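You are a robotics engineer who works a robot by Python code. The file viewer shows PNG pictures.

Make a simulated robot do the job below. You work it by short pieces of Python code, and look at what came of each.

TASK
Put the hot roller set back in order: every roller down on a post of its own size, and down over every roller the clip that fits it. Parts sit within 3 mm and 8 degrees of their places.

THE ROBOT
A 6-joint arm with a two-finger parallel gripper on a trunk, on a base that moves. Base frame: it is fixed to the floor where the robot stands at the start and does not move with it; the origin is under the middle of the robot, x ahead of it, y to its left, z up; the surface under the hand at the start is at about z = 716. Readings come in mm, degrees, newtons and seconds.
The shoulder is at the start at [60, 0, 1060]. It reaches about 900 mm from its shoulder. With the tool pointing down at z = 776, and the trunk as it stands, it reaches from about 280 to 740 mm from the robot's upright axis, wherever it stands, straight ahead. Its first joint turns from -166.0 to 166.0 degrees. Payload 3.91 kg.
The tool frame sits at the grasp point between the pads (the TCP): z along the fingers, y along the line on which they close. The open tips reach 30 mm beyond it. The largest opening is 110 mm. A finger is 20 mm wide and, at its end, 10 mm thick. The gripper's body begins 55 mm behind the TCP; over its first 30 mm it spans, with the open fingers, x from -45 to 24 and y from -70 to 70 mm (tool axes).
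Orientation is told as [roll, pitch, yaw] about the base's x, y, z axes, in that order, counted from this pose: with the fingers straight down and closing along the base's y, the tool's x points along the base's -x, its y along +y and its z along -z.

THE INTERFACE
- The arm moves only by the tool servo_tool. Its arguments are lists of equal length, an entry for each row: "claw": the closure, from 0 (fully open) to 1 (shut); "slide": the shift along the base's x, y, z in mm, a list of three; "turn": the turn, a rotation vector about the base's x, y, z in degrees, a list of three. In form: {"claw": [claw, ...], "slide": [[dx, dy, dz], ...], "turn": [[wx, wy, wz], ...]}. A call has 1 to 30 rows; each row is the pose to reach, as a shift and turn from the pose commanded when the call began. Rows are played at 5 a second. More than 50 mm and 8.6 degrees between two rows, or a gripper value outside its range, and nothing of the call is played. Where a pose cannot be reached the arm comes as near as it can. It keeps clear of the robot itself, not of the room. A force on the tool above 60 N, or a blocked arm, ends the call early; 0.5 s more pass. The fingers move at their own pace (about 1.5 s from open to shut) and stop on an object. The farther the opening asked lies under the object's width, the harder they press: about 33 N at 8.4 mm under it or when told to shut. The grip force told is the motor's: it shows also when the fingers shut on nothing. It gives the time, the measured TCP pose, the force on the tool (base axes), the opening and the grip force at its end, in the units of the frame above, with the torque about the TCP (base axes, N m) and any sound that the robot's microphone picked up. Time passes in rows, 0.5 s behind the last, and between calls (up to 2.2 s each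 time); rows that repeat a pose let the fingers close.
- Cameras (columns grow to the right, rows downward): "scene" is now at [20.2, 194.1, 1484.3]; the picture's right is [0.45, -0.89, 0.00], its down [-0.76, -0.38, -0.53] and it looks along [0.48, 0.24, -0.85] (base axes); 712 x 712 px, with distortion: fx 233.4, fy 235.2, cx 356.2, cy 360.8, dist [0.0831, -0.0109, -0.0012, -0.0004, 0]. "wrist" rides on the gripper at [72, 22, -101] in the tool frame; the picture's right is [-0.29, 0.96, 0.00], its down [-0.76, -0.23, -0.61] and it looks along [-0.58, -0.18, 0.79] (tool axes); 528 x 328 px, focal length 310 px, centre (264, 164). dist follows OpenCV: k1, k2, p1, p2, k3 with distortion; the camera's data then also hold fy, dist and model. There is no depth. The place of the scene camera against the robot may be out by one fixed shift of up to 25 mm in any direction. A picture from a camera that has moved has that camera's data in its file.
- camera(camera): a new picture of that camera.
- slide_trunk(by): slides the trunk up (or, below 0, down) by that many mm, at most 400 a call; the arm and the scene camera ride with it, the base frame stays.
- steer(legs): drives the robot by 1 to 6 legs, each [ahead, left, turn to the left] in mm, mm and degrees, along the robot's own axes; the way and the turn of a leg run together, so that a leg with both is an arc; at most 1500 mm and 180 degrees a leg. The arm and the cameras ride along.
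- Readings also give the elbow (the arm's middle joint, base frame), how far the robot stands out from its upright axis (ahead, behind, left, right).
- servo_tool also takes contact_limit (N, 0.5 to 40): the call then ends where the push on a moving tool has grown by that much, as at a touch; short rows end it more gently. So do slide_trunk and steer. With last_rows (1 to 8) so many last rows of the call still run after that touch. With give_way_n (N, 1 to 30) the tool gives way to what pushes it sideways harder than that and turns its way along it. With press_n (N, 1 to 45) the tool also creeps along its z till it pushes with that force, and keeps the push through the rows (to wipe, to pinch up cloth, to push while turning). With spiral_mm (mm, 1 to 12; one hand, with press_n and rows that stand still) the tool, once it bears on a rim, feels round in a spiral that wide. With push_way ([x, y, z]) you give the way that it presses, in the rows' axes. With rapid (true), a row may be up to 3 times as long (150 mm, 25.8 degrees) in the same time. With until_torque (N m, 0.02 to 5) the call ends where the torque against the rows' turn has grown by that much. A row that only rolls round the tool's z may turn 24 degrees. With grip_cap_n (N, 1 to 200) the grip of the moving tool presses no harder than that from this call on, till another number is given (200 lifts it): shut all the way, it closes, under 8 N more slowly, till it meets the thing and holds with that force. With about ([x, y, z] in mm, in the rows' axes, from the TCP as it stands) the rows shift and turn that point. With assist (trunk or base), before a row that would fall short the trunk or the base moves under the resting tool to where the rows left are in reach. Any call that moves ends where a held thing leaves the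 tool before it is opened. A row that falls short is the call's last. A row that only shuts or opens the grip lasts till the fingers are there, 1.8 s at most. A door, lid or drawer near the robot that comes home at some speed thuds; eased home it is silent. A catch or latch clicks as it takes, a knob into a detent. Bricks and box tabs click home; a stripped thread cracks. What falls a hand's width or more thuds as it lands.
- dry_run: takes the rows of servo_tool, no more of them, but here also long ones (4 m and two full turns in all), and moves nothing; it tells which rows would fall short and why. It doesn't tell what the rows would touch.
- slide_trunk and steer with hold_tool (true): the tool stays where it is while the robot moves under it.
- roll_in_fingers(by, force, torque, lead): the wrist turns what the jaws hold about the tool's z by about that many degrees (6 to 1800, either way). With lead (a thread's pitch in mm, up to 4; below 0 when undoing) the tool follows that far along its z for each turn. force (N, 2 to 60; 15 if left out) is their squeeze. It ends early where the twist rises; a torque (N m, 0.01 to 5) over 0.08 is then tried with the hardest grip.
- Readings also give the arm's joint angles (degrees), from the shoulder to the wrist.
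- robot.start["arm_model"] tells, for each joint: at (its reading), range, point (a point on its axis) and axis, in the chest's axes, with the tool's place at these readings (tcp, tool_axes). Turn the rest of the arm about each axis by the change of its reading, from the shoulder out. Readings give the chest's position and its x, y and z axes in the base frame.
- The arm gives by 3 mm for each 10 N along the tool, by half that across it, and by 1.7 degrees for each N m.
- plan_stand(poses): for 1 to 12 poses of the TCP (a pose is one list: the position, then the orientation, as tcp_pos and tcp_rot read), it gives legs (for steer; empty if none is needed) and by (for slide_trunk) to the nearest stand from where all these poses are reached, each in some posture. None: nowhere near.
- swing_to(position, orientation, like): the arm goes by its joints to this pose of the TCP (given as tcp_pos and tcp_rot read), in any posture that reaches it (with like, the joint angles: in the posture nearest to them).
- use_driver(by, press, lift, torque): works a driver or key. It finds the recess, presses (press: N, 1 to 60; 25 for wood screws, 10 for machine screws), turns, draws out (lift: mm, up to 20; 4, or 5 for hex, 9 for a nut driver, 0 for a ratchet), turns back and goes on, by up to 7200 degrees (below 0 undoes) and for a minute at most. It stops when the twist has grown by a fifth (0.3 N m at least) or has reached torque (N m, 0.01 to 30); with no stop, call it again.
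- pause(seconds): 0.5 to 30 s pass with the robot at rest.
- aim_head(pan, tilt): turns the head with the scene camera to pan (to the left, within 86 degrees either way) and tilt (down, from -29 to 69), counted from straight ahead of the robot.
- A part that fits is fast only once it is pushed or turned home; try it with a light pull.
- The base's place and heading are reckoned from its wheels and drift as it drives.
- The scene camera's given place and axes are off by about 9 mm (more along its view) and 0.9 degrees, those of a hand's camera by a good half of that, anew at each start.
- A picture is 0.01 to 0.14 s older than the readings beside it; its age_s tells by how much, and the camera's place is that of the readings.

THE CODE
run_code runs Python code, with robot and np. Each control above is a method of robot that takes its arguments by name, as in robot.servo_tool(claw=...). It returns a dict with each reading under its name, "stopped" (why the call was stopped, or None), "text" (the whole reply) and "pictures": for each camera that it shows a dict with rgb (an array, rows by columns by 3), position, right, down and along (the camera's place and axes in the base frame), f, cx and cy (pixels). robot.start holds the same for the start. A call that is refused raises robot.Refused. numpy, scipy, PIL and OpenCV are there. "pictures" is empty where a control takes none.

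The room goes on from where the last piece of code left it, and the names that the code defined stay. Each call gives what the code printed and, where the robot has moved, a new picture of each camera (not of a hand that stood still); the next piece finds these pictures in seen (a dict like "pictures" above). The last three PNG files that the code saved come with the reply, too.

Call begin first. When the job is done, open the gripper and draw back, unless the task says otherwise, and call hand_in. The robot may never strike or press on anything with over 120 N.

Request:
begin()

```text
The code runs in /workdir/runs/start0.
time_s: 0.0
tcp_pos: [377.7, 128.4, 1045.7]
tcp_rot: [0.0, 0.0, -0.1]
force: [0.4, -0.5, 0.2]
torque: [-0.01, -0.01, 0.0]
finger_gap: 110.0
finger_force: 0.0
joint angles: [-21.9, 12.6, 0.0, 102.6, 0.0, 64.8, 21.9]
elbow: [109.6, 20.8, 1422.3]
trunk travel left (down, up): [-500.0, 90.0]
robot x, y, heading: [-2.2, -1.4, 0.2]
stands out: [429.0, 296.0, 296.0, 296.0]
chest position: [1.7, 2.0, 1059.7]
chest axes: [[1.0, 0.0, -0.0003], [0.0, 1.0, -0.0007], [0.0003, 0.0007, 1.0]]
head pan, tilt: [26.7, 57.8]
at 0 s; pictures: scene, wrist
```

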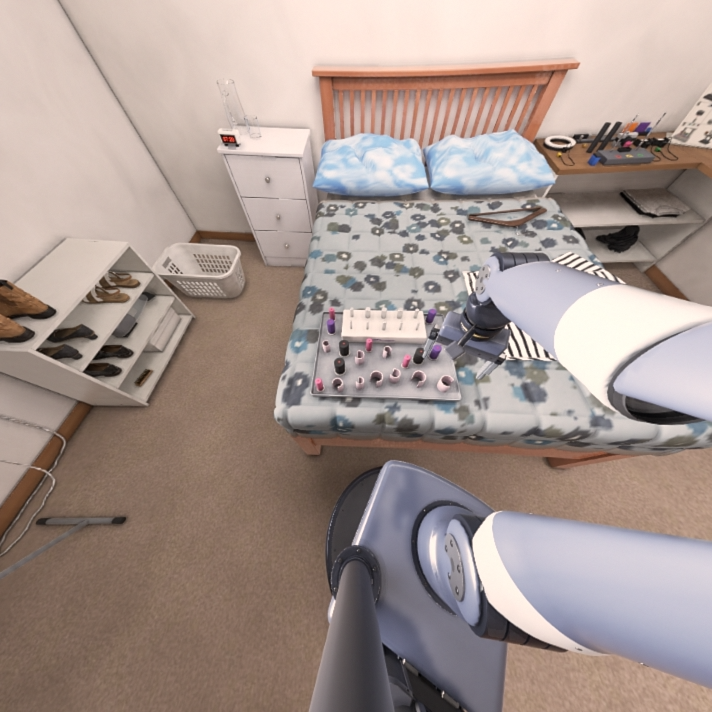

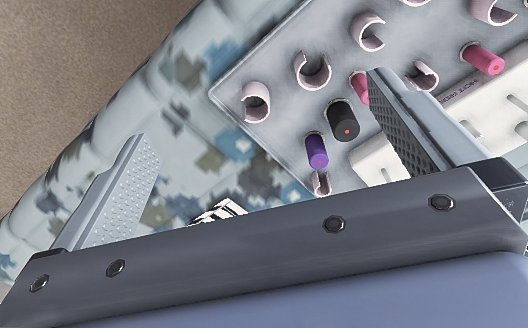

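```python
from PIL import Image
import cv2, json
s=robot.start
print({k:v for k,v in s.items() if k not in('pictures','text')})
for n,p in s['pictures'].items(): print(n,{k:v for k,v in p.items() if k!='rgb'})
im=Image.fromarray(s['pictures']['scene']['rgb'])
im.crop((295,290,475,415)).resize((1440,1000),Image.LANCZOS).save('a.png')
Image.fromarray(s['pictures']['wrist']['rgb']).resize((1584,984),Image.LANCZOS).save('b.png')
```

```text
{'stopped': None, 'time_s': 0.0, 'tcp_pos': [377.7, 128.4, 1045.7], 'tcp_rot': [0.0, 0.0, -0.1], 'force': [0.4, -0.5, 0.2], 'torque': [-0.01, -0.01, 0.0], 'finger_gap': 110.0, 'finger_force': 0.0, 'joint angles': [-21.9, 12.6, 0.0, 102.6, 0.0, 64.8, 21.9], 'elbow': [109.6, 20.8, 1422.3], 'trunk travel left (down, up)': [-500.0, 90.0], 'robot x, y, heading': [-2.2, -1.4, 0.2], 'stands out': [429.0, 296.0, 296.0, 296.0], 'chest position': [1.7, 2.0, 1059.7], 'chest axes': [[1.0, 0.0, -0.0003], [0.0, 1.0, -0.0007], [0.0003, 0.0007, 1.0]], 'head pan, tilt': [26.7, 57.8], 'arm_model': {'at': [-21.88, 12.62, 0.0, 102.61, -0.01, 64.77, 21.88], 'range': [[-164.0, 164.0], [-84.0, 118.0], [0.0, 0.0], [2.0, 152.0], [-164.0, 164.0], [-115.0, 115.0], [-172.0, 172.0]], 'point': [[59.7, -0.6, -165.5], [59.7, -0.7, 0.2], [81.8, 8.1, 106.8], [106.2, 17.7, 362.0], [184.6, 49.3, 289.0], [376.4, 126.4, 191.8], [376.4, 126.4, 121.8]], 'axis': [[0.0003, 0.0007, -1.0], [-0.3727, 0.928, 0.0005], [0.0, 0.0, 0.0], [-0.3727, 0.928, 0.0005], [0.8396, 0.3374, -0.4258], [-0.3727, 0.9279, 0.0005], [0.0003, 0.0006, -1.0]], 'slides': [False, False, False, False, False, False, False], 'tcp': [376.5, 126.5, -13.2], 'tool_axes': [[-1.0, 0.0, -0.0003], [0.0, 1.0, 0.0006], [0.0003, 0.0006, -1.0]]}}
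scene {'position': array([  20.2,  194.1, 1484.3]), 'right': array([ 4.497e-01, -8.932e-01,  5.000e-04]), 'down': array([-0.7556, -0.3808, -0.533 ]), 'along': array([ 0.4762,  0.2393, -0.8461]), 'f': 233.4, 'cx': 356.2, 'cy': 360.8, 'fy': 235.2, 'dist': array([ 0.0831, -0.0109, -0.0012, -0.0004,  0.    ]), 'model': 'radial', 'age_s': 0.024}
wrist {'position': array([ 303.8,  149.9, 1148.5]), 'right': array([0.2913, 0.9567, 0.001 ]), 'down': array([ 0.7597, -0.2319,  0.6076]), 'along': array([ 0.5814, -0.1762, -0.7942]), 'f': 309.5, 'cx': 264.0, 'cy': 164.0, 'age_s': 0.046}
at 0 s; pictures: a.png, b.png
```

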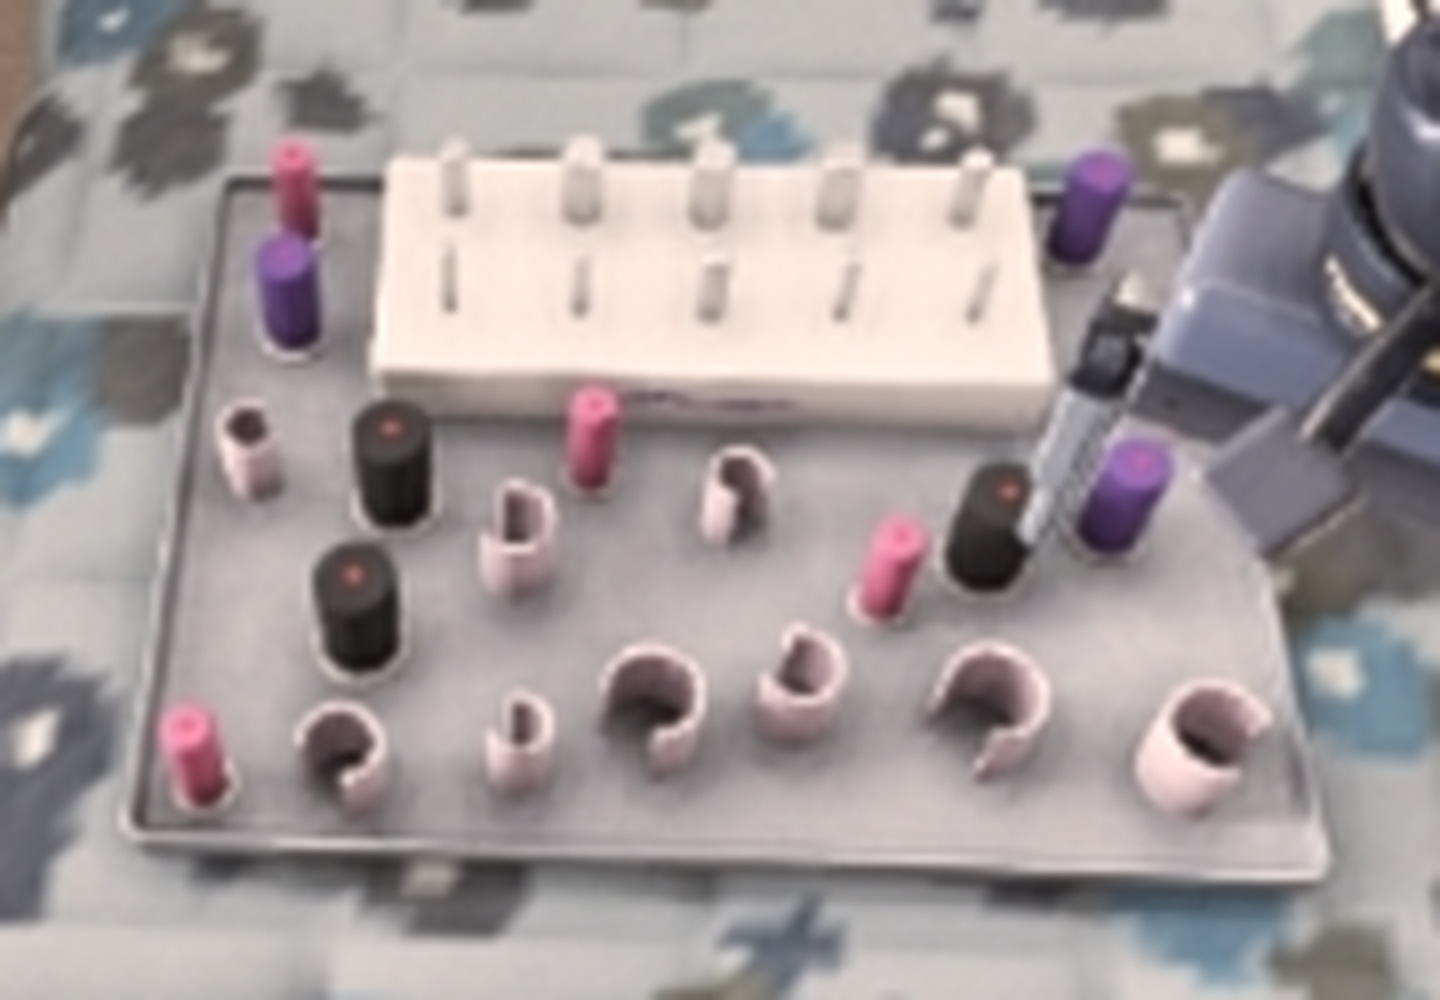

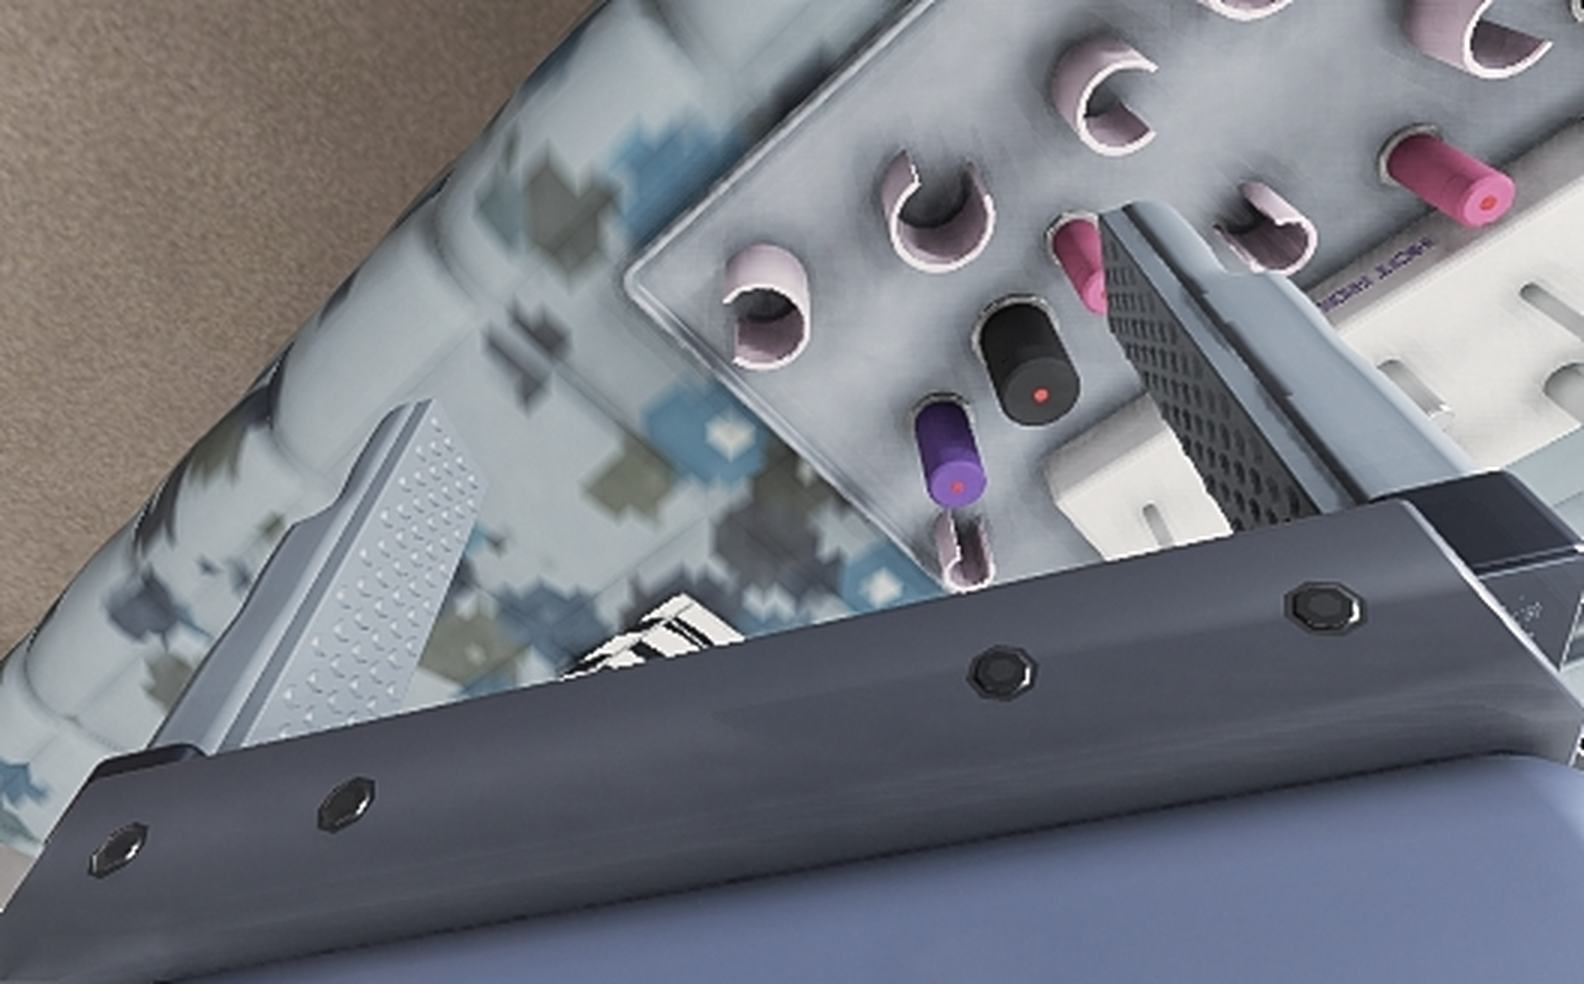

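```python
from scipy.spatial.transform import Rotation as Rot
import pickle, time
R0=np.array([[-1,0,0],[0,1,0],[0,0,-1.]])
def rpy2R(rpy): return Rot.from_euler('xyz',rpy,degrees=True).as_matrix()@R0
def R2rpy(R): return Rot.from_matrix(R@R0.T).as_euler('xyz',degrees=True)
def camR(p): return np.array([p['right'],p['down'],p['along']],float)
def ray(p,u,v):
    if 'dist' in p:
        K=np.array([[p['f'],0,p['cx']],[0,p['fy'],p['cy']],[0,0,1.]])
        xy=cv2.undistortPoints(np.array([[[u,v]]],float),K,np.array(p['dist']))[0,0]
    else: xy=[(u-p['cx'])/p['f'],(v-p['cy'])/p['f']]
    d=camR(p).T@np.array([xy[0],xy[1],1.]); return d/np.linalg.norm(d)
def onz(p,u,v,z):
    d=ray(p,u,v); o=np.array(p['position']); return o+d*(z-o[2])/d[2]
def proj(p,X):
    X=np.atleast_2d(X).astype(float); c=(X-np.array(p['position']))@camR(p).T
    if 'dist' in p:
        K=np.array([[p['f'],0,p['cx']],[0,p['fy'],p['cy']],[0,0,1.]])
        return cv2.projectPoints(c,np.zeros(3),np.zeros(3),K,np.array(p['dist']))[0][:,0]
    return np.c_[p['cx']+p['f']*c[:,0]/c[:,2],p['cy']+p['f']*c[:,1]/c[:,2]]
def tri(obs):
    A=np.zeros((3,3));b=np.zeros(3)
    for p,u,v in obs:
        d=ray(p,u,v);M=np.eye(3)-np.outer(d,d);A+=M;b+=M@np.array(p['position'])
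    return np.linalg.solve(A,b)
ps=s['pictures']['scene'];pw=s['pictures']['wrist']
def S(x,y): return 295+x/8-0.5,290+y/8-0.5
for n,(x,y) in dict(trayBL=(130,830),trayBR=(1325,870),trayTL=(228,180),trayTR=(1185,200),baseBL=(378,415),baseBR=(1045,428)).items():
    print(n,onz(ps,*S(x,y),720).round())
print('black top',tri([(ps,*S(1008,491)),(pw,1040/3,395/3)]))
print('purple top',tri([(ps,*S(1148,461)),(pw,958/3,487/3)]))
print('pink top',tri([(ps,*S(597,404)),(pw,1488/3,203/3)]))
print(onz(pw,627/3,275/3,720))
```

```text
trayBL [257. 493. 720.]
trayBR [476.  20. 720.]
trayTL [610. 655. 720.]
trayTR [830. 181. 720.]
baseBL [507. 505. 720.]
baseBR [651. 200. 720.]
black top [578.9391424 201.0391124 748.5502588]
purple top [598.89091627 150.0815697  780.4225385 ]
pink top [530.82150567 395.09068641 759.61365664]
[464.91857939  16.27055123 720.        ]
at 0 s; pictures: none, as the robot has not moved
```

```python
im.crop((260,370,620,560)).resize((1440,760),Image.LANCZOS).save('a.png')
a=np.radians(25);e1=np.array([np.cos(a),np.sin(a),0]);e2=np.array([-np.sin(a),np.cos(a),0])
for (u,v,z) in [(313,455,0),(308,455,0),(320,455,0),(560,468,0),(400,446,300),(400,446,400),(400,436,500),(400,436,600),(400,425,700)]:
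    X=onz(ps,u,v,z);print(u,v,X.round(),(X@e1).round(),(X@e2).round())
P=[list(e1*790+e2*210+[0,0,860])+[0,0,25],list(e1*790-e2*70+[0,0,860])+[0,0,25],list(e1*470+e2*-150+[0,0,750])+[0,0,25],list(e1*470+e2*320+[0,0,750])+[0,0,25],list(e1*790+e2*300+[0,0,780])+[0,0,25]]
print(robot.plan_stand(poses=P))
```

```text
313 455 [155. 548.   0.] 372.0 431.0
308 455 [142. 574.   0.] 371.0 461.0
320 455 [173. 511.   0.] 373.0 390.0
560 468 [ 740. -716.   -0.] 368.0 -962.0
400 446 [350. 122. 300.] 369.0 -37.0
400 446 [322. 129. 400.] 347.0 -20.0
400 436 [331. 148. 500.] 363.0 -6.0
400 436 [299. 153. 600.] 336.0 12.0
400 425 [302. 170. 700.] 345.0 27.0
{'stopped': None, 'text': 'legs: None\nby: None', 'legs': None, 'by': None, 'pictures': {}}
at 0 s; pictures: scene, wrist, a.png
```

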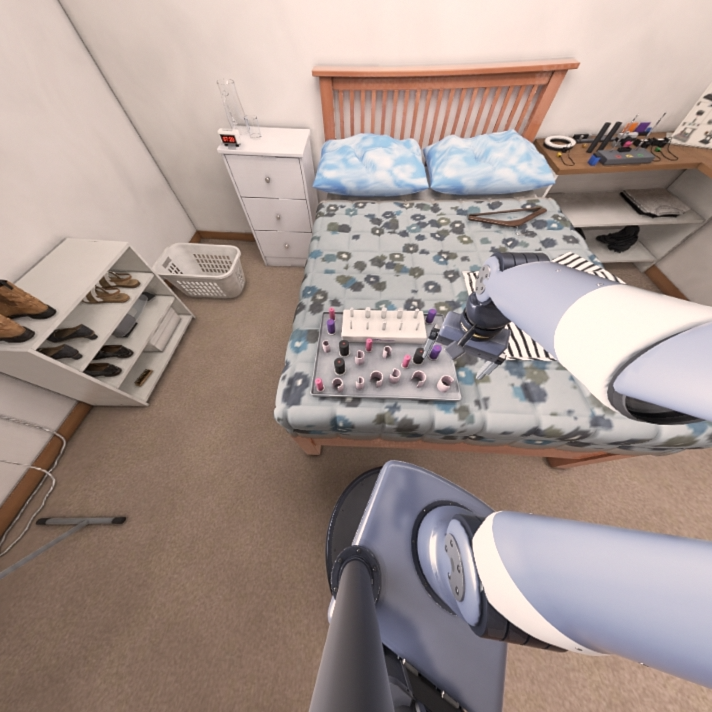

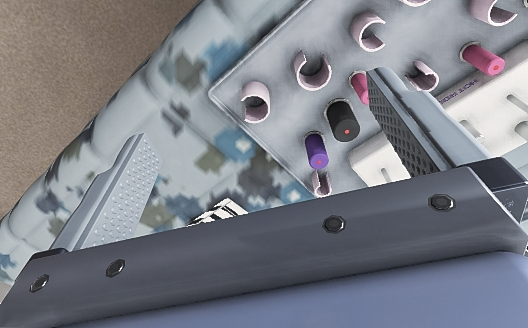

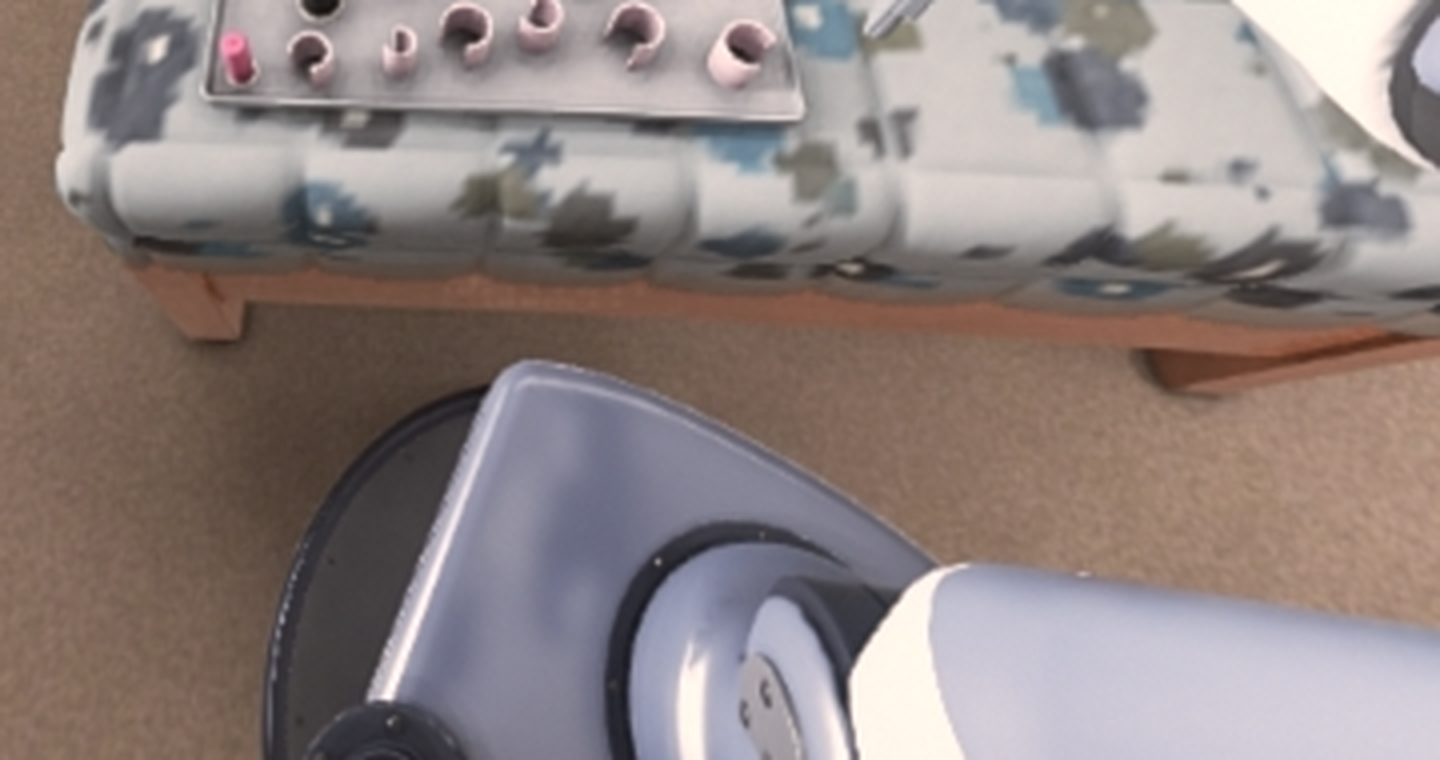

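```python
for z in (745,755):
  for (x,y) in [(457,210),(585,217),(712,220),(833,220),(962,220),(450,305),(712,315),(975,318)]:
    X=onz(ps,*S(x,y),z);print(z,X.round(),(X@e1).round(),(X@e2).round(),np.hypot(*X[:2]).round())
cur=dict(pos=np.array(s['tcp_pos']),R=rpy2R(s['tcp_rot']))
def dry(pos,rpy):
    d=np.array(pos)-cur['pos']; w=Rot.from_matrix(rpy2R(rpy)@cur['R'].T).as_rotvec(degrees=True)
    return robot.dry_run(claw=[0],slide=[d.tolist()],turn=[w.tolist()])['text']
for r in (720,740,760,780):
  for z in (790,860):
    print(r,z,dry([r,0,z],[0,0,0]))
```

```text
745 [628. 521. 745.] 789.0 207.0 816.0
745 [654. 459. 745.] 786.0 139.0 798.0
745 [682. 398. 745.] 786.0 72.0 789.0
745 [710. 341. 745.] 788.0 9.0 788.0
745 [740. 280. 745.] 789.0 -58.0 791.0
745 [569. 495. 745.] 725.0 208.0 754.0
745 [623. 372. 745.] 722.0 74.0 726.0
745 [680. 253. 745.] 723.0 -59.0 726.0
755 [619. 517. 755.] 780.0 207.0 807.0
755 [645. 455. 755.] 777.0 140.0 789.0
755 [673. 395. 755.] 777.0 74.0 780.0
755 [701. 339. 755.] 778.0 11.0 778.0
755 [730. 279. 755.] 780.0 -55.0 782.0
755 [561. 491. 755.] 716.0 208.0 746.0
755 [615. 370. 755.] 713.0 76.0 717.0
755 [671. 252. 755.] 715.0 -56.0 717.0
720 790 every row is in reach
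720 860 every row is in reach
740 790 every row is in reach
740 860 every row is in reach
760 790 would fall short: row 1 (row 1: joint 3 at its end (1 is at the shoulder); short by 4.0 mm and 0.0 degrees; the last pose is in reach with the trunk moved by -50.0 mm; with assist the robot looks for a place from which the rows are in reach)
760 860 every row is in reach
780 790 would fall short: row 1 (row 1: joint 3 at its end (1 is at the shoulder); short by 27.0 mm and 0.0 degrees; no clear posture reaches the last pose from here; it does with the base 100.0 mm ahead and 0.0 to the left; it does with the tool turned by [0.0, -30.0, 0.0] degrees about the base axes; with assist the robot looks for a place from which the rows are in reach)
780 860 would fall short: row 1 (row 1: joint 3 at its end (1 is at the shoulder); short by 23.0 mm and 0.0 degrees; no clear posture reaches the last pose from here; it does with the base 100.0 mm ahead and 0.0 to the left; it does with the tool turned by [0.0, -30.0, 0.0] degrees about the base axes; with assist the robot looks for a place from which the rows are in reach)
at 0 s; pictures: scene, wrist
```

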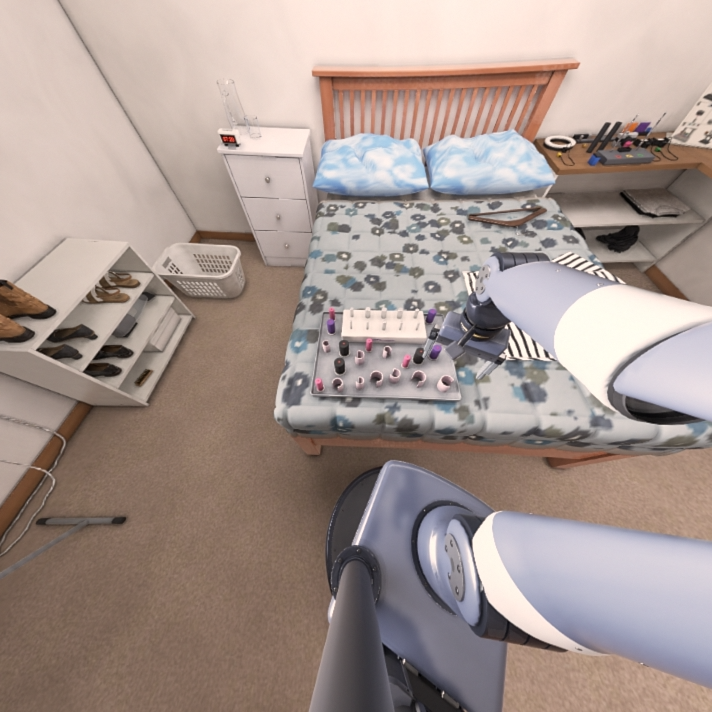

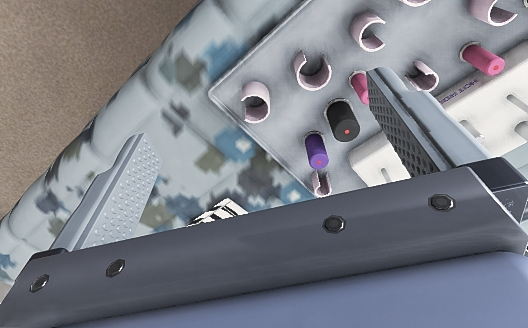

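```python
for r in (740,760,770,780,790,800,820,860):
    print(r,robot.plan_stand(poses=[list(e1*r+e2*70+[0,0,830])+[0,0,25]])['text'].replace('\n',' '))
for pit in (-10,-15,-20,-30):
    P=[list(e1*790+e2*210+[0,0,860])+[0,pit,25],list(e1*790-e2*70+[0,0,860])+[0,pit,25],list(e1*470+e2*-150+[0,0,750])+[0,pit,25],list(e1*470+e2*320+[0,0,750])+[0,pit,25],list(e1*790+e2*300+[0,0,780])+[0,pit,25]]
    print(pit,robot.plan_stand(poses=P)['text'].replace('\n',' '))
for z in (100,200,250,300):
    print(z,[np.hypot(*onz(ps,u,v,z)[:2]).round() for u,v in [(380,467),(350,484),(333,510),(326,550)]])
```

```text
740 legs: [[0.0, 150.0, 0.0]] by: 0.0
760 legs: [[0.0, 150.0, 0.0]] by: 0.0
770 legs: [[0.0, 150.0, 0.0]] by: 0.0
780 legs: [[0.0, 150.0, 0.0], [0.0, 0.0, 15.0]] by: 0.0
790 legs: None by: None
800 legs: None by: None
820 legs: None by: None
860 legs: None by: None
-10 legs: [[0.0, 150.0, 0.0], [0.0, 0.0, 15.0]] by: 0.0
-15 legs: [[0.0, 150.0, 0.0]] by: 0.0
-20 legs: [[0.0, 150.0, 0.0]] by: 0.0
-30 legs: [[0.0, 150.0, 0.0]] by: 0.0
100 [np.float64(307.0), np.float64(299.0), np.float64(301.0), np.float64(301.0)]
200 [np.float64(294.0), np.float64(291.0), np.float64(294.0), np.float64(290.0)]
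250 [np.float64(288.0), np.float64(287.0), np.float64(290.0), np.float64(285.0)]
300 [np.float64(282.0), np.float64(283.0), np.float64(286.0), np.float64(280.0)]
at 0 s; pictures: scene, wrist
```

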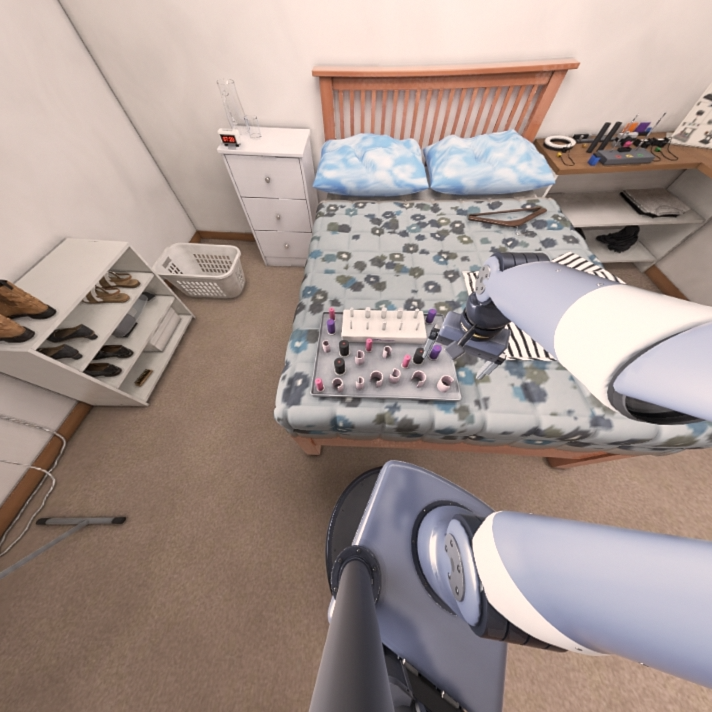

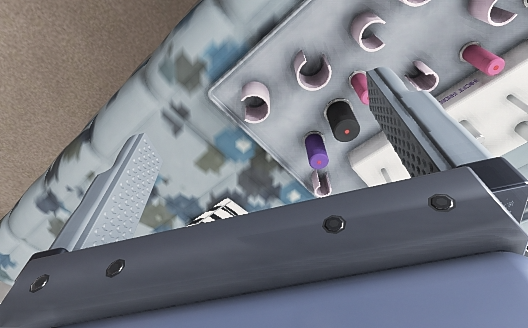

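```python
r=robot.steer(legs=[[-7,80,0],[0,0,24.8]])
print(r['text'])
r=robot.aim_head(pan=0,tilt=58);print(r['text'])
```

```text
time_s: 2.2
tcp_pos: [279.5, 356.0, 1046.5]
tcp_rot: [-0.1, 0.0, 25.1]
force: [-0.4, -0.2, -0.9]
torque: [-0.02, 0.01, 0.01]
finger_gap: 110.0
finger_force: 0.1
joint angles: [-21.9, 12.6, 0.0, 102.6, -0.1, 64.8, 22.0]
elbow: [81.9, 144.0, 1422.1]
trunk travel left (down, up): [-500.0, 90.0]
robot x, y, heading: [-5.5, 81.3, 25.1]
stands out: [429.0, 296.0, 296.0, 296.0]
chest position: [-7.5, 79.6, 1060.4]
chest axes: [[0.9058, 0.4236, -0.0003], [-0.4236, 0.9058, -0.0007], [-0.0001, 0.0008, 1.0]]
head pan, tilt: [26.7, 57.8]
time_s: 3.5
tcp_pos: [280.0, 355.5, 1046.5]
tcp_rot: [-0.2, 0.0, 25.1]
force: [-0.2, 0.6, 0.5]
torque: [0.01, 0.0, 0.02]
finger_gap: 110.0
finger_force: 0.1
joint angles: [-21.9, 12.6, 0.0, 102.6, 0.0, 64.8, 21.9]
elbow: [81.9, 144.0, 1422.1]
trunk travel left (down, up): [-500.0, 90.0]
robot x, y, heading: [-5.4, 81.3, 25.0]
stands out: [429.0, 296.0, 296.0, 296.0]
chest position: [-7.5, 79.5, 1060.4]
chest axes: [[0.9064, 0.4225, -0.0003], [-0.4225, 0.9064, -0.0007], [0.0, 0.0007, 1.0]]
head pan, tilt: [-0.1, 57.9]
at 4 s; pictures: scene, wrist
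```

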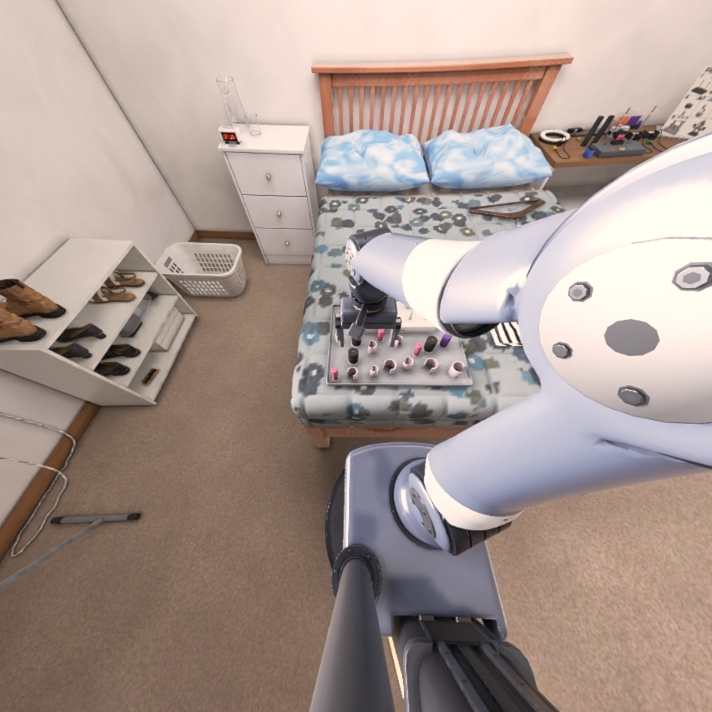

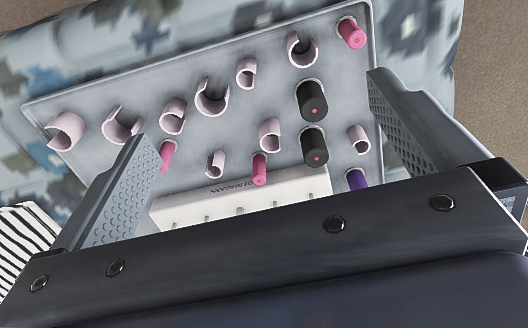

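```python
ps=seen['scene']
Image.fromarray(ps['rgb']).crop((280,380,500,560)).resize((1320,1080),Image.LANCZOS).save('a.png')
for (u,v,z) in [(322,448,0),(316,448,0),(329,448,0),(380,437,300),(380,437,200),(380,426,500)]:
    X=onz(ps,u,v,z);print(u,v,X.round(),(X@e1).round(),(X@e2).round())
for r_ in (760,780,790,800):
    print(r_,robot.plan_stand(poses=[list(e1*r_+e2*70+[0,0,830])+[0,0,25]])['text'].replace('\n',' '))
```

```text
322 448 [152. 550.   0.] 371.0 434.0
316 448 [137. 583.   0.] 371.0 470.0
329 448 [170. 512.   0.] 370.0 392.0
380 437 [277. 251. 300.] 357.0 111.0
380 437 [304. 253. 200.] 382.0 101.0
380 426 [264. 264. 500.] 351.0 128.0
760 legs: None by: None
780 legs: None by: None
790 legs: None by: None
800 legs: None by: None
at 4 s; pictures: scene, wrist, a.png
```

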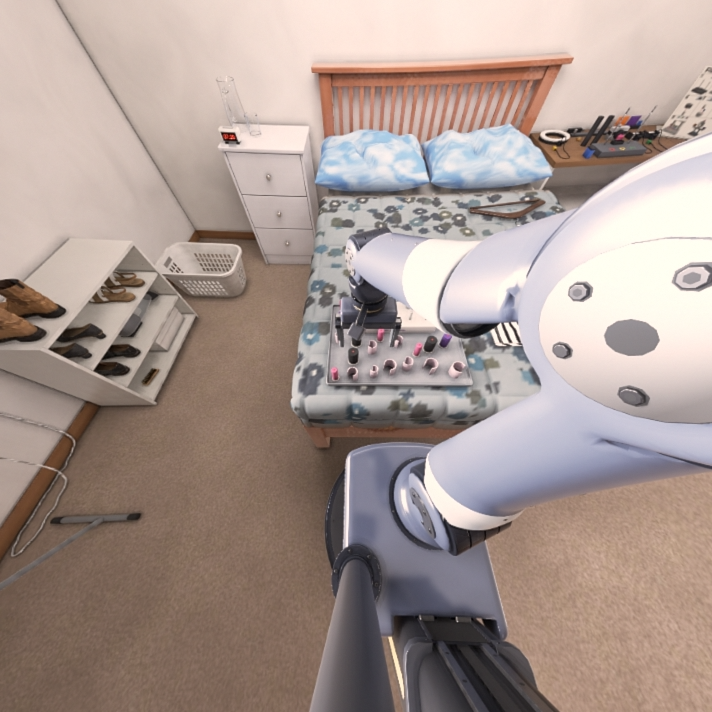

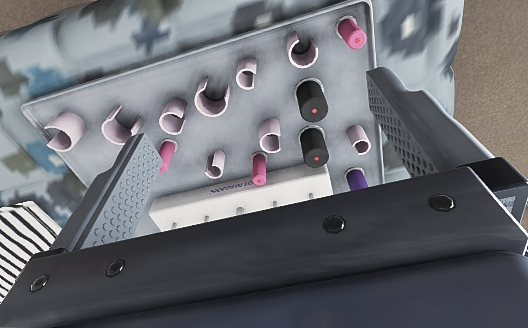

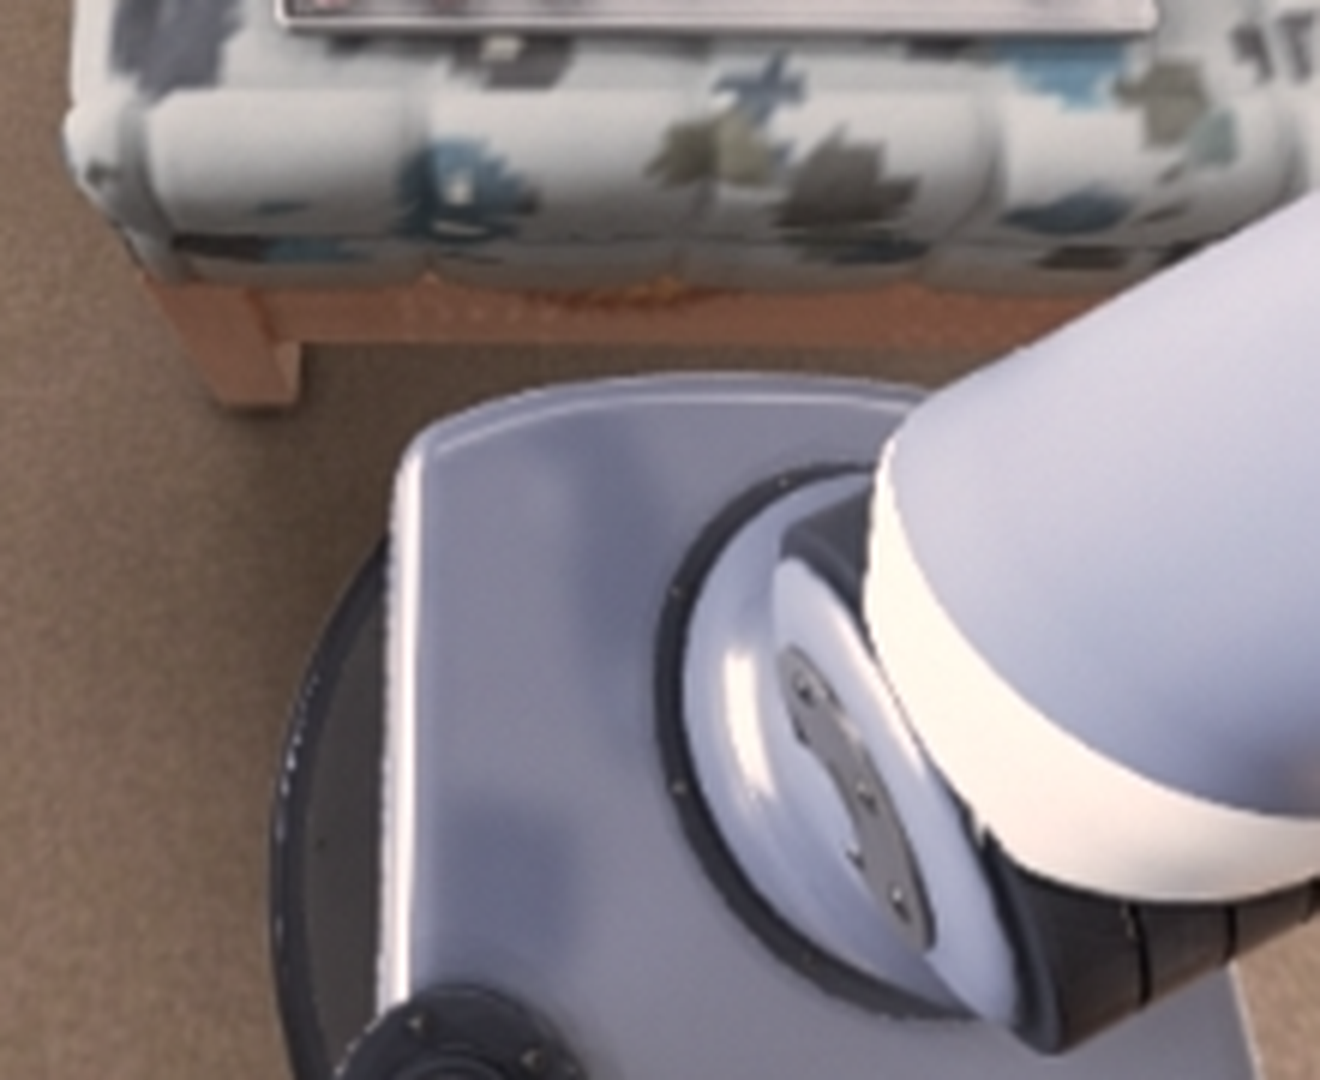

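```python
RW=np.array([e1,e2,[0,0,1.]]).T   # work frame -> base
def W(a,b,z): return RW@np.array([a,b,z],float)
def toW(X): return np.asarray(X,float)@RW
def WR(yaw=0,pitch=0,roll=0): return RW@Rot.from_euler('xyz',[roll,pitch,yaw],degrees=True).as_matrix()@R0
st={}
def upd(r):
    st['r']=r; st['pos']=np.array(r['tcp_pos']); st['R']=rpy2R(r['tcp_rot']); st['gap']=r['finger_gap']
def resync(): st['cpos']=st['pos'].copy(); st['cR']=st['R'].copy()
upd(r);resync();st['claw']=0.
def brief(r):
    Rw=RW.T@rpy2R(r['tcp_rot'])
    print('t',r['time_s'],'W',toW(r['tcp_pos']).round(1),'rpy',R2rpy(Rw).round(1),'F',toW(r['force']).round(1),'T',toW(r['torque']).round(2),'gap',r['finger_gap'],'gf',r['finger_force'],'stop',r['stopped'],{k:v for k,v in r.items() if 'sound' in k})
def move(pos=None,R=None,claw=None,step=35,astep=7,hold=1,quiet=False,**kw):
    pos=st['cpos'] if pos is None else np.array(pos,float)
    R=st['cR'] if R is None else R
    if claw is not None: st['claw']=claw
    while True:
        d=pos-st['cpos']; w=Rot.from_matrix(R@st['cR'].T).as_rotvec(degrees=True)
        n=max(1,int(np.ceil(max(np.linalg.norm(d)/step,np.linalg.norm(w)/astep))))
        m=min(n,30-hold)
        fr=[(i+1)/n for i in range(m)]+[m/n]*hold
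        r=robot.servo_tool(claw=[st['claw']]*len(fr),slide=[(d*f).tolist() for f in fr],turn=[(w*f).tolist() for f in fr],**kw)
        upd(r)
        if r['stopped']:
            resync();break
        st['cpos']=st['cpos']+d*m/n; st['cR']=Rot.from_rotvec(w*m/n,degrees=True).as_matrix()@st['cR']
        if m==n: break
    if not quiet or r['stopped']: brief(r)
    return r
shots=[]
def shot(name=None,scale=3):
    r=robot.camera(camera='wrist'); p=dict(r['pictures']['wrist'])
    p['tcp']=st['pos'].copy(); p['R']=st['R'].copy(); shots.append(p)
    if name: Image.fromarray(p['rgb']).resize((528*scale,328*scale),Image.LANCZOS).save(name)
    return p
r=move(W(560,76,1000),WR(0,20))
print(r['text']); print(r.keys())
r2=robot.camera(camera='wrist');print(r2.keys(),r2['text'])
p=shot('a.png')
```

```text
t 5.8 W [ 560.1   74.1 1001.8] rpy [ 0.1 19.9  0.1] F [-0.   0.4 -0.2] T [ 0.01 -0.02 -0.01] gap 110.0 gf 0.1 stop None {}
time_s: 5.8
tcp_pos: [476.3, 303.9, 1001.8]
tcp_rot: [0.1, 19.9, 25.1]
force: [-0.2, 0.4, -0.2]
torque: [0.02, -0.01, -0.01]
finger_gap: 110.0
finger_force: 0.1
joint angles: [0.3, 44.8, 0.0, 65.2, 0.0, 89.8, -0.3]
elbow: [258.6, 203.7, 1335.7]
joints allow a turn about the tool's z of: [170.0, -170.0]
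trunk travel left (down, up): [-500.0, 90.0]
robot x, y, heading: [-5.5, 81.3, 25.0]
stands out: [652.0, 296.0, 296.0, 296.0]
chest position: [-7.3, 81.4, 1058.9]
chest axes: [[0.9064, 0.4225, -0.001], [-0.4225, 0.9064, -0.0004], [0.0007, 0.0008, 1.0]]
head pan, tilt: [-0.1, 57.9]
dict_keys(['stopped', 'text', 'time_s', 'tcp_pos', 'tcp_rot', 'force', 'torque', 'finger_gap', 'finger_force', 'joint angles', 'elbow', "joints allow a turn about the tool's z of", 'trunk travel left (down, up)', 'robot x, y, heading', 'stands out', 'chest position', 'chest axes', 'head pan, tilt', 'pictures'])
dict_keys(['stopped', 'text', 'taken', 'pictures']) taken
at 6 s; pictures: scene, wrist, a.png
```

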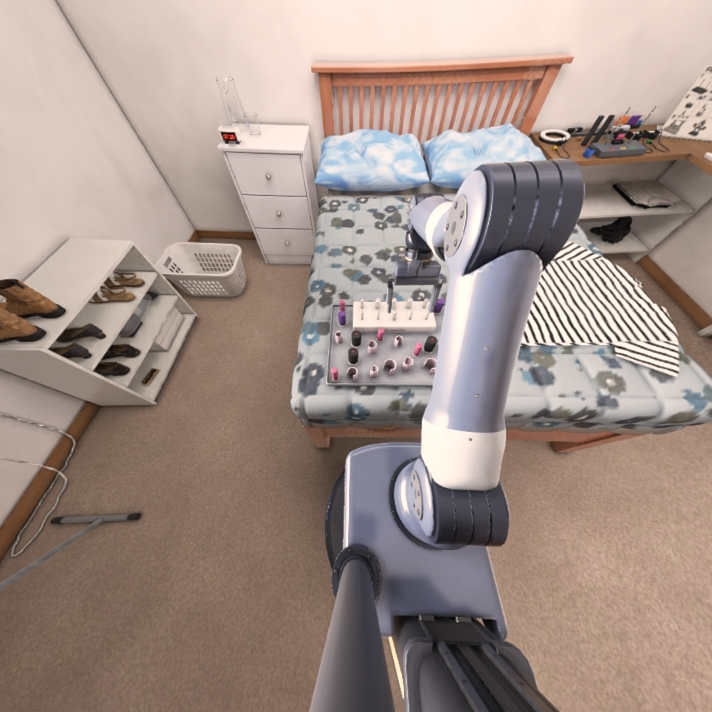

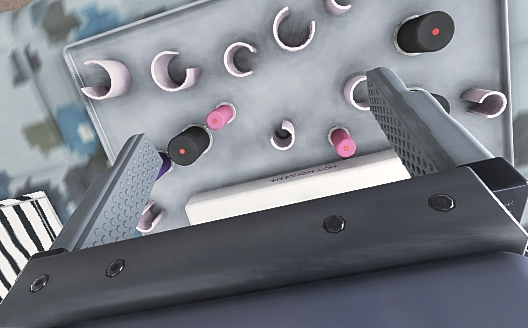

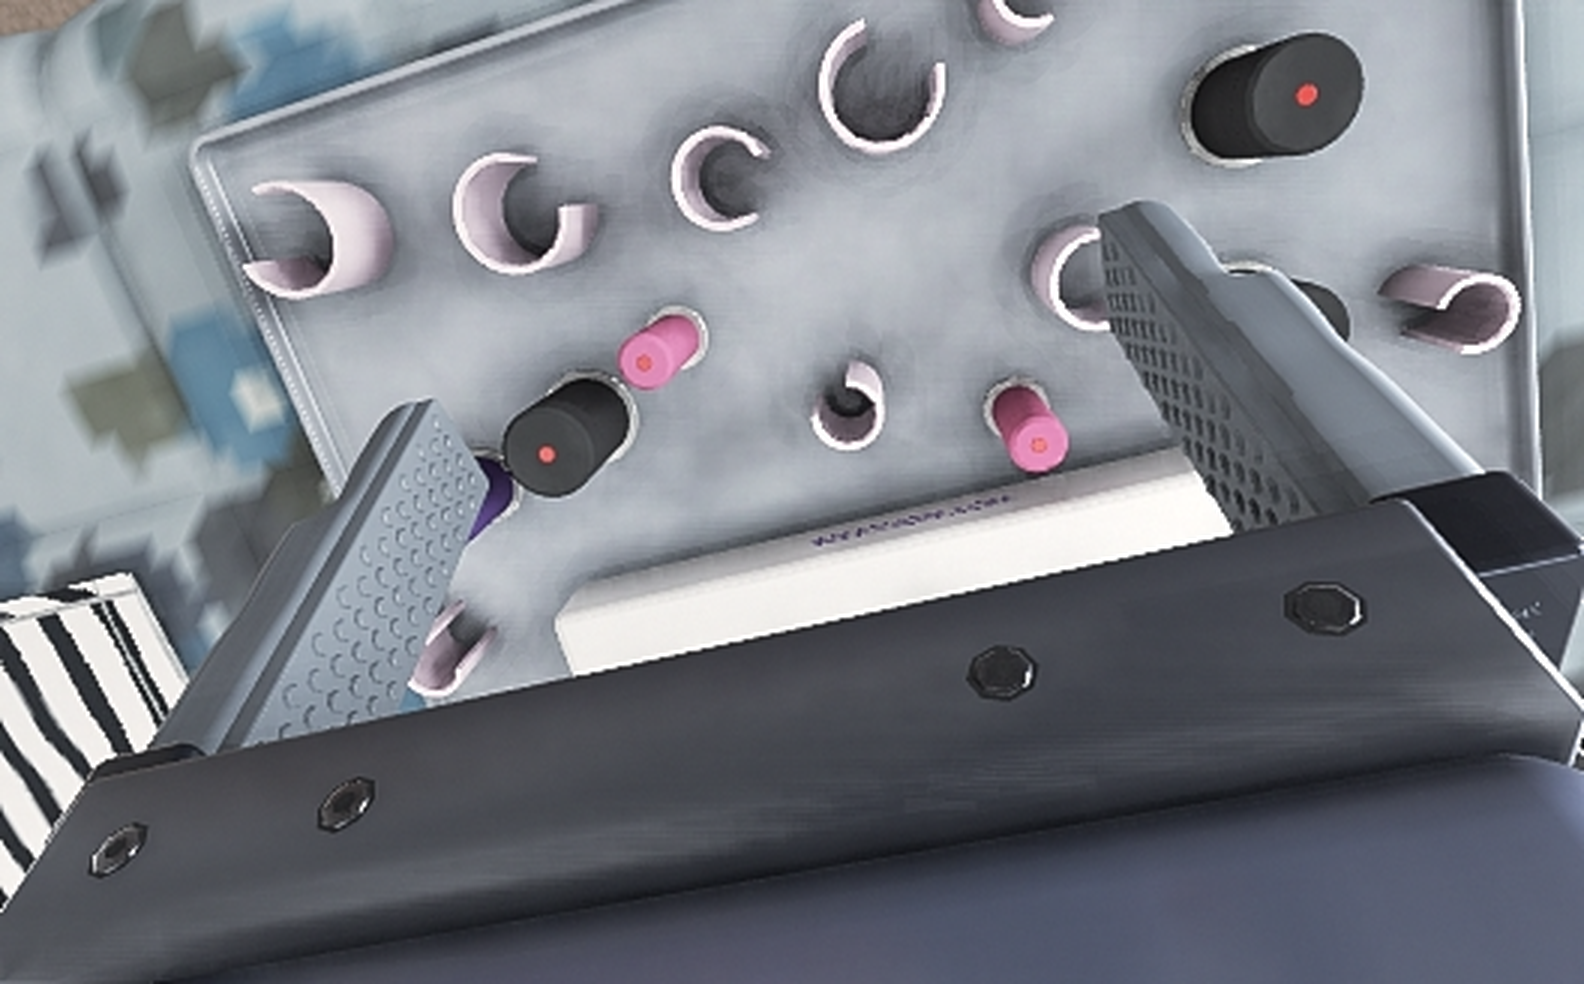

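```python
r=robot.steer(legs=[[25,0,0]]);upd(r);resync();print(r['text'])
print(toW([*r['robot x, y, heading'][:2],0]))
cur=dict(pos=st['cpos'],R=st['cR'])
for b in (207,75,-58):
  for z in (790,900):
    print(b,z,dry(W(785,b,z),[0,0,25]))
```

```text
time_s: 6.9
tcp_pos: [499.0, 315.2, 1002.5]
tcp_rot: [0.0, 19.9, 25.2]
force: [0.3, -0.4, 0.3]
torque: [0.0, -0.02, 0.06]
finger_gap: 110.0
finger_force: 0.0
joint angles: [0.3, 44.9, 0.0, 65.2, 0.0, 89.8, -0.3]
elbow: [282.5, 213.9, 1340.3]
trunk travel left (down, up): [-500.0, 90.0]
robot x, y, heading: [12.8, 89.2, 25.0]
stands out: [652.0, 296.0, 296.0, 296.0]
chest position: [16.7, 91.2, 1059.3]
chest axes: [[0.9054, 0.4246, -0.0011], [-0.4246, 0.9054, -0.0004], [0.0008, 0.0009, 1.0]]
head pan, tilt: [-0.1, 57.9]
[49.29828862 75.43314085  0.        ]
207 790 every row is in reach
207 900 every row is in reach
75 790 every row is in reach
75 900 every row is in reach
-58 790 every row is in reach
-58 900 every row is in reach
at 7 s; pictures: scene, wrist
```

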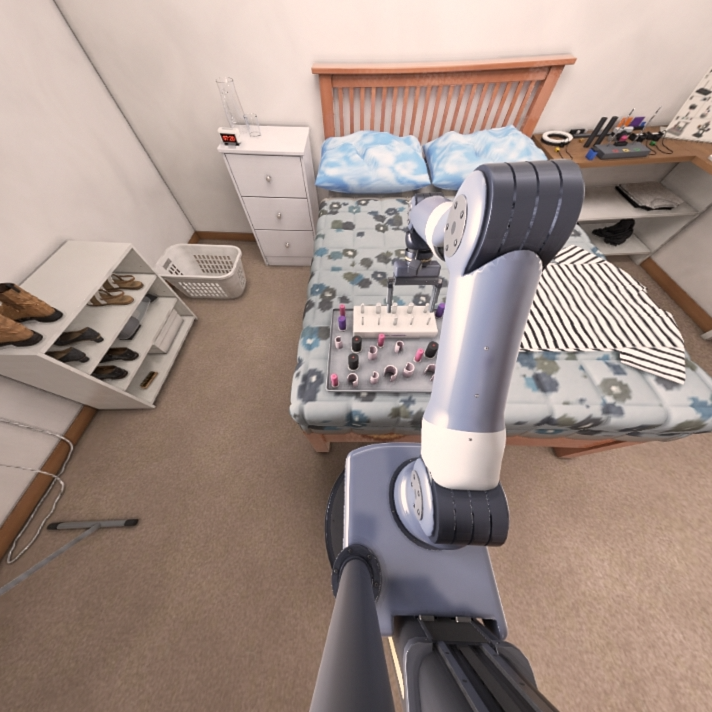

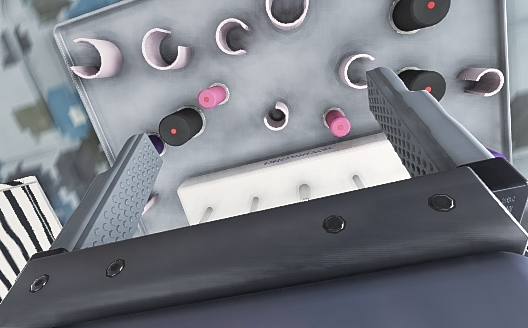

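```python
shots.clear()
plan=[(470,-80,910,0,0),(470,70,910,0,0),(470,230,910,0,0),(580,270,910,0,0),(580,130,910,0,0),(580,-40,910,0,0),(690,-70,910,0,0),(690,75,910,0,0),(690,230,910,0,0),
(720,270,910,-60,0),(600,280,910,-90,0),(520,200,910,-90,0),(720,130,910,-90,0),(600,50,910,-90,0),(650,100,950,-150,0),(720,75,950,-60,0),
(720,-100,910,60,0),(720,40,910,90,0),(560,-120,910,90,0),(560,100,910,90,0),(620,75,950,150,0),(600,75,960,60,0),(700,75,960,0,15),(550,75,960,0,20),(560,75,930,0,-20)]
for a_,b_,z_,yw,pt in plan:
    r=move(W(a_,b_,z_),WR(yw,pt),hold=3,quiet=True)
    print((a_,b_,z_,yw,pt),(toW(st['pos'])-[a_,b_,z_]).round(1),Rot.from_matrix(RW.T@st['R']@WR(yw,pt).T@RW).as_rotvec(degrees=True).round(2),r['chest position'])
    shot()
def sheet(lst,name,cols=3,sc=1):
    ims=[cv2.resize(p['rgb'],None,fx=sc,fy=sc,interpolation=cv2.INTER_CUBIC) if isinstance(p,dict) else p for p in lst]
    while len(ims)%cols: ims.append(np.zeros_like(ims[0]))
    Image.fromarray(np.vstack([np.hstack(ims[i:i+cols]) for i in range(0,len(ims),cols)])).save(name)
sheet(shots[:9],'a.png');sheet(shots[9:18],'b.png');sheet(shots[18:],'c.png')
```

```text
(470, -80, 910, 0, 0) [ 2.  -2.5 -0.8] [0.  0.  0.1] [15.9, 90.1, 1059.3]
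(470, 70, 910, 0, 0) [-1.1 -1.2  2.2] [-0.1 -0.   0.1] [15.6, 90.5, 1059.3]
(470, 230, 910, 0, 0) [ 0.1 -2.9  0.5] [0.  0.  0.1] [15.3, 91.1, 1059.3]
(580, 270, 910, 0, 0) [ 2.2 -0.3  2.3] [-0.1  0.1  0.1] [15.5, 91.3, 1059.3]
(580, 130, 910, 0, 0) [ 0.5 -1.9 -0.8] [0.  0.  0.1] [15.7, 91.0, 1059.3]
(580, -40, 910, 0, 0) [-1.1 -1.4 -0.2] [-0.   0.1  0.1] [16.5, 91.6, 1059.5]
(690, -70, 910, 0, 0) [-2.4 -2.4 -1.4] [-0.   0.1  0.1] [16.8, 91.6, 1059.5]
(690, 75, 910, 0, 0) [ 0.2 -1.5 -1. ] [-0.   0.1  0.1] [16.6, 92.0, 1059.5]
(690, 230, 910, 0, 0) [-0.7 -3.4  1.4] [-0.   0.1  0.1] [15.6, 93.4, 1059.8]
(720, 270, 910, -60, 0) [-1.  -0.7 -0.8] [-0.41  0.11  0.2 ] [15.7, 93.5, 1059.8]
(600, 280, 910, -90, 0) [-2.  -1.1 -0.5] [-0.3  0.  -0.1] [15.3, 93.4, 1059.8]
(520, 200, 910, -90, 0) [-2.1 -3.1 -1.5] [-0.2 -0.1  0. ] [15.2, 93.1, 1059.8]
(720, 130, 910, -90, 0) [0.3 1.3 0.9] [-0.2 -0.  -0. ] [15.8, 93.2, 1059.8]
(600, 50, 910, -90, 0) [-1.  -1.6 -1.1] [-0.2 -0.  -0. ] [16.4, 92.4, 1059.7]
(650, 100, 950, -150, 0) [-2.6 -1.8 -1.1] [-0.06  0.31 -0.3 ] [16.4, 92.6, 1059.7]
(720, 75, 950, -60, 0) [-2.4 -1.8  0.1] [-0.05  0.09  0.1 ] [16.7, 92.6, 1059.7]
(720, -100, 910, 60, 0) [-0.8 -2.1  0.1] [ 0.06  0.31 -0.1 ] [16.9, 92.2, 1059.7]
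(720, 40, 910, 90, 0) [-3.1  1.5 -0.7] [0.1 0.3 0. ] [16.7, 92.5, 1059.7]
(560, -120, 910, 90, 0) [-3.1  1.7  0. ] [0.2 0.2 0. ] [16.5, 92.0, 1059.7]
(560, 100, 910, 90, 0) [-1.6  0.4  0.3] [0.1 0.2 0. ] [16.3, 92.5, 1059.7]
(620, 75, 950, 150, 0) [-1.7  0.4  0. ] [-0.25  0.37 -0.3 ] [16.4, 92.5, 1059.7]
(600, 75, 960, 60, 0) [-0.2 -1.7 -0.6] [0.15 0.26 0.  ] [16.3, 92.4, 1059.7]
(700, 75, 960, 0, 15) [-0.6 -2.4 -1.5] [ 0.19 -0.   -0.05] [16.7, 92.6, 1059.7]
(550, 75, 960, 0, 20) [ 1.1  1.3 -1.3] [ 0.   0.1 -0.1] [16.4, 92.5, 1059.7]
(560, 75, 930, 0, -20) [-0.6 -0.3  0.9] [-0.09 -0.1  -0.03] [16.1, 92.3, 1059.7]
at 64 s; pictures: scene, wrist, a.png, b.png, c.png
```

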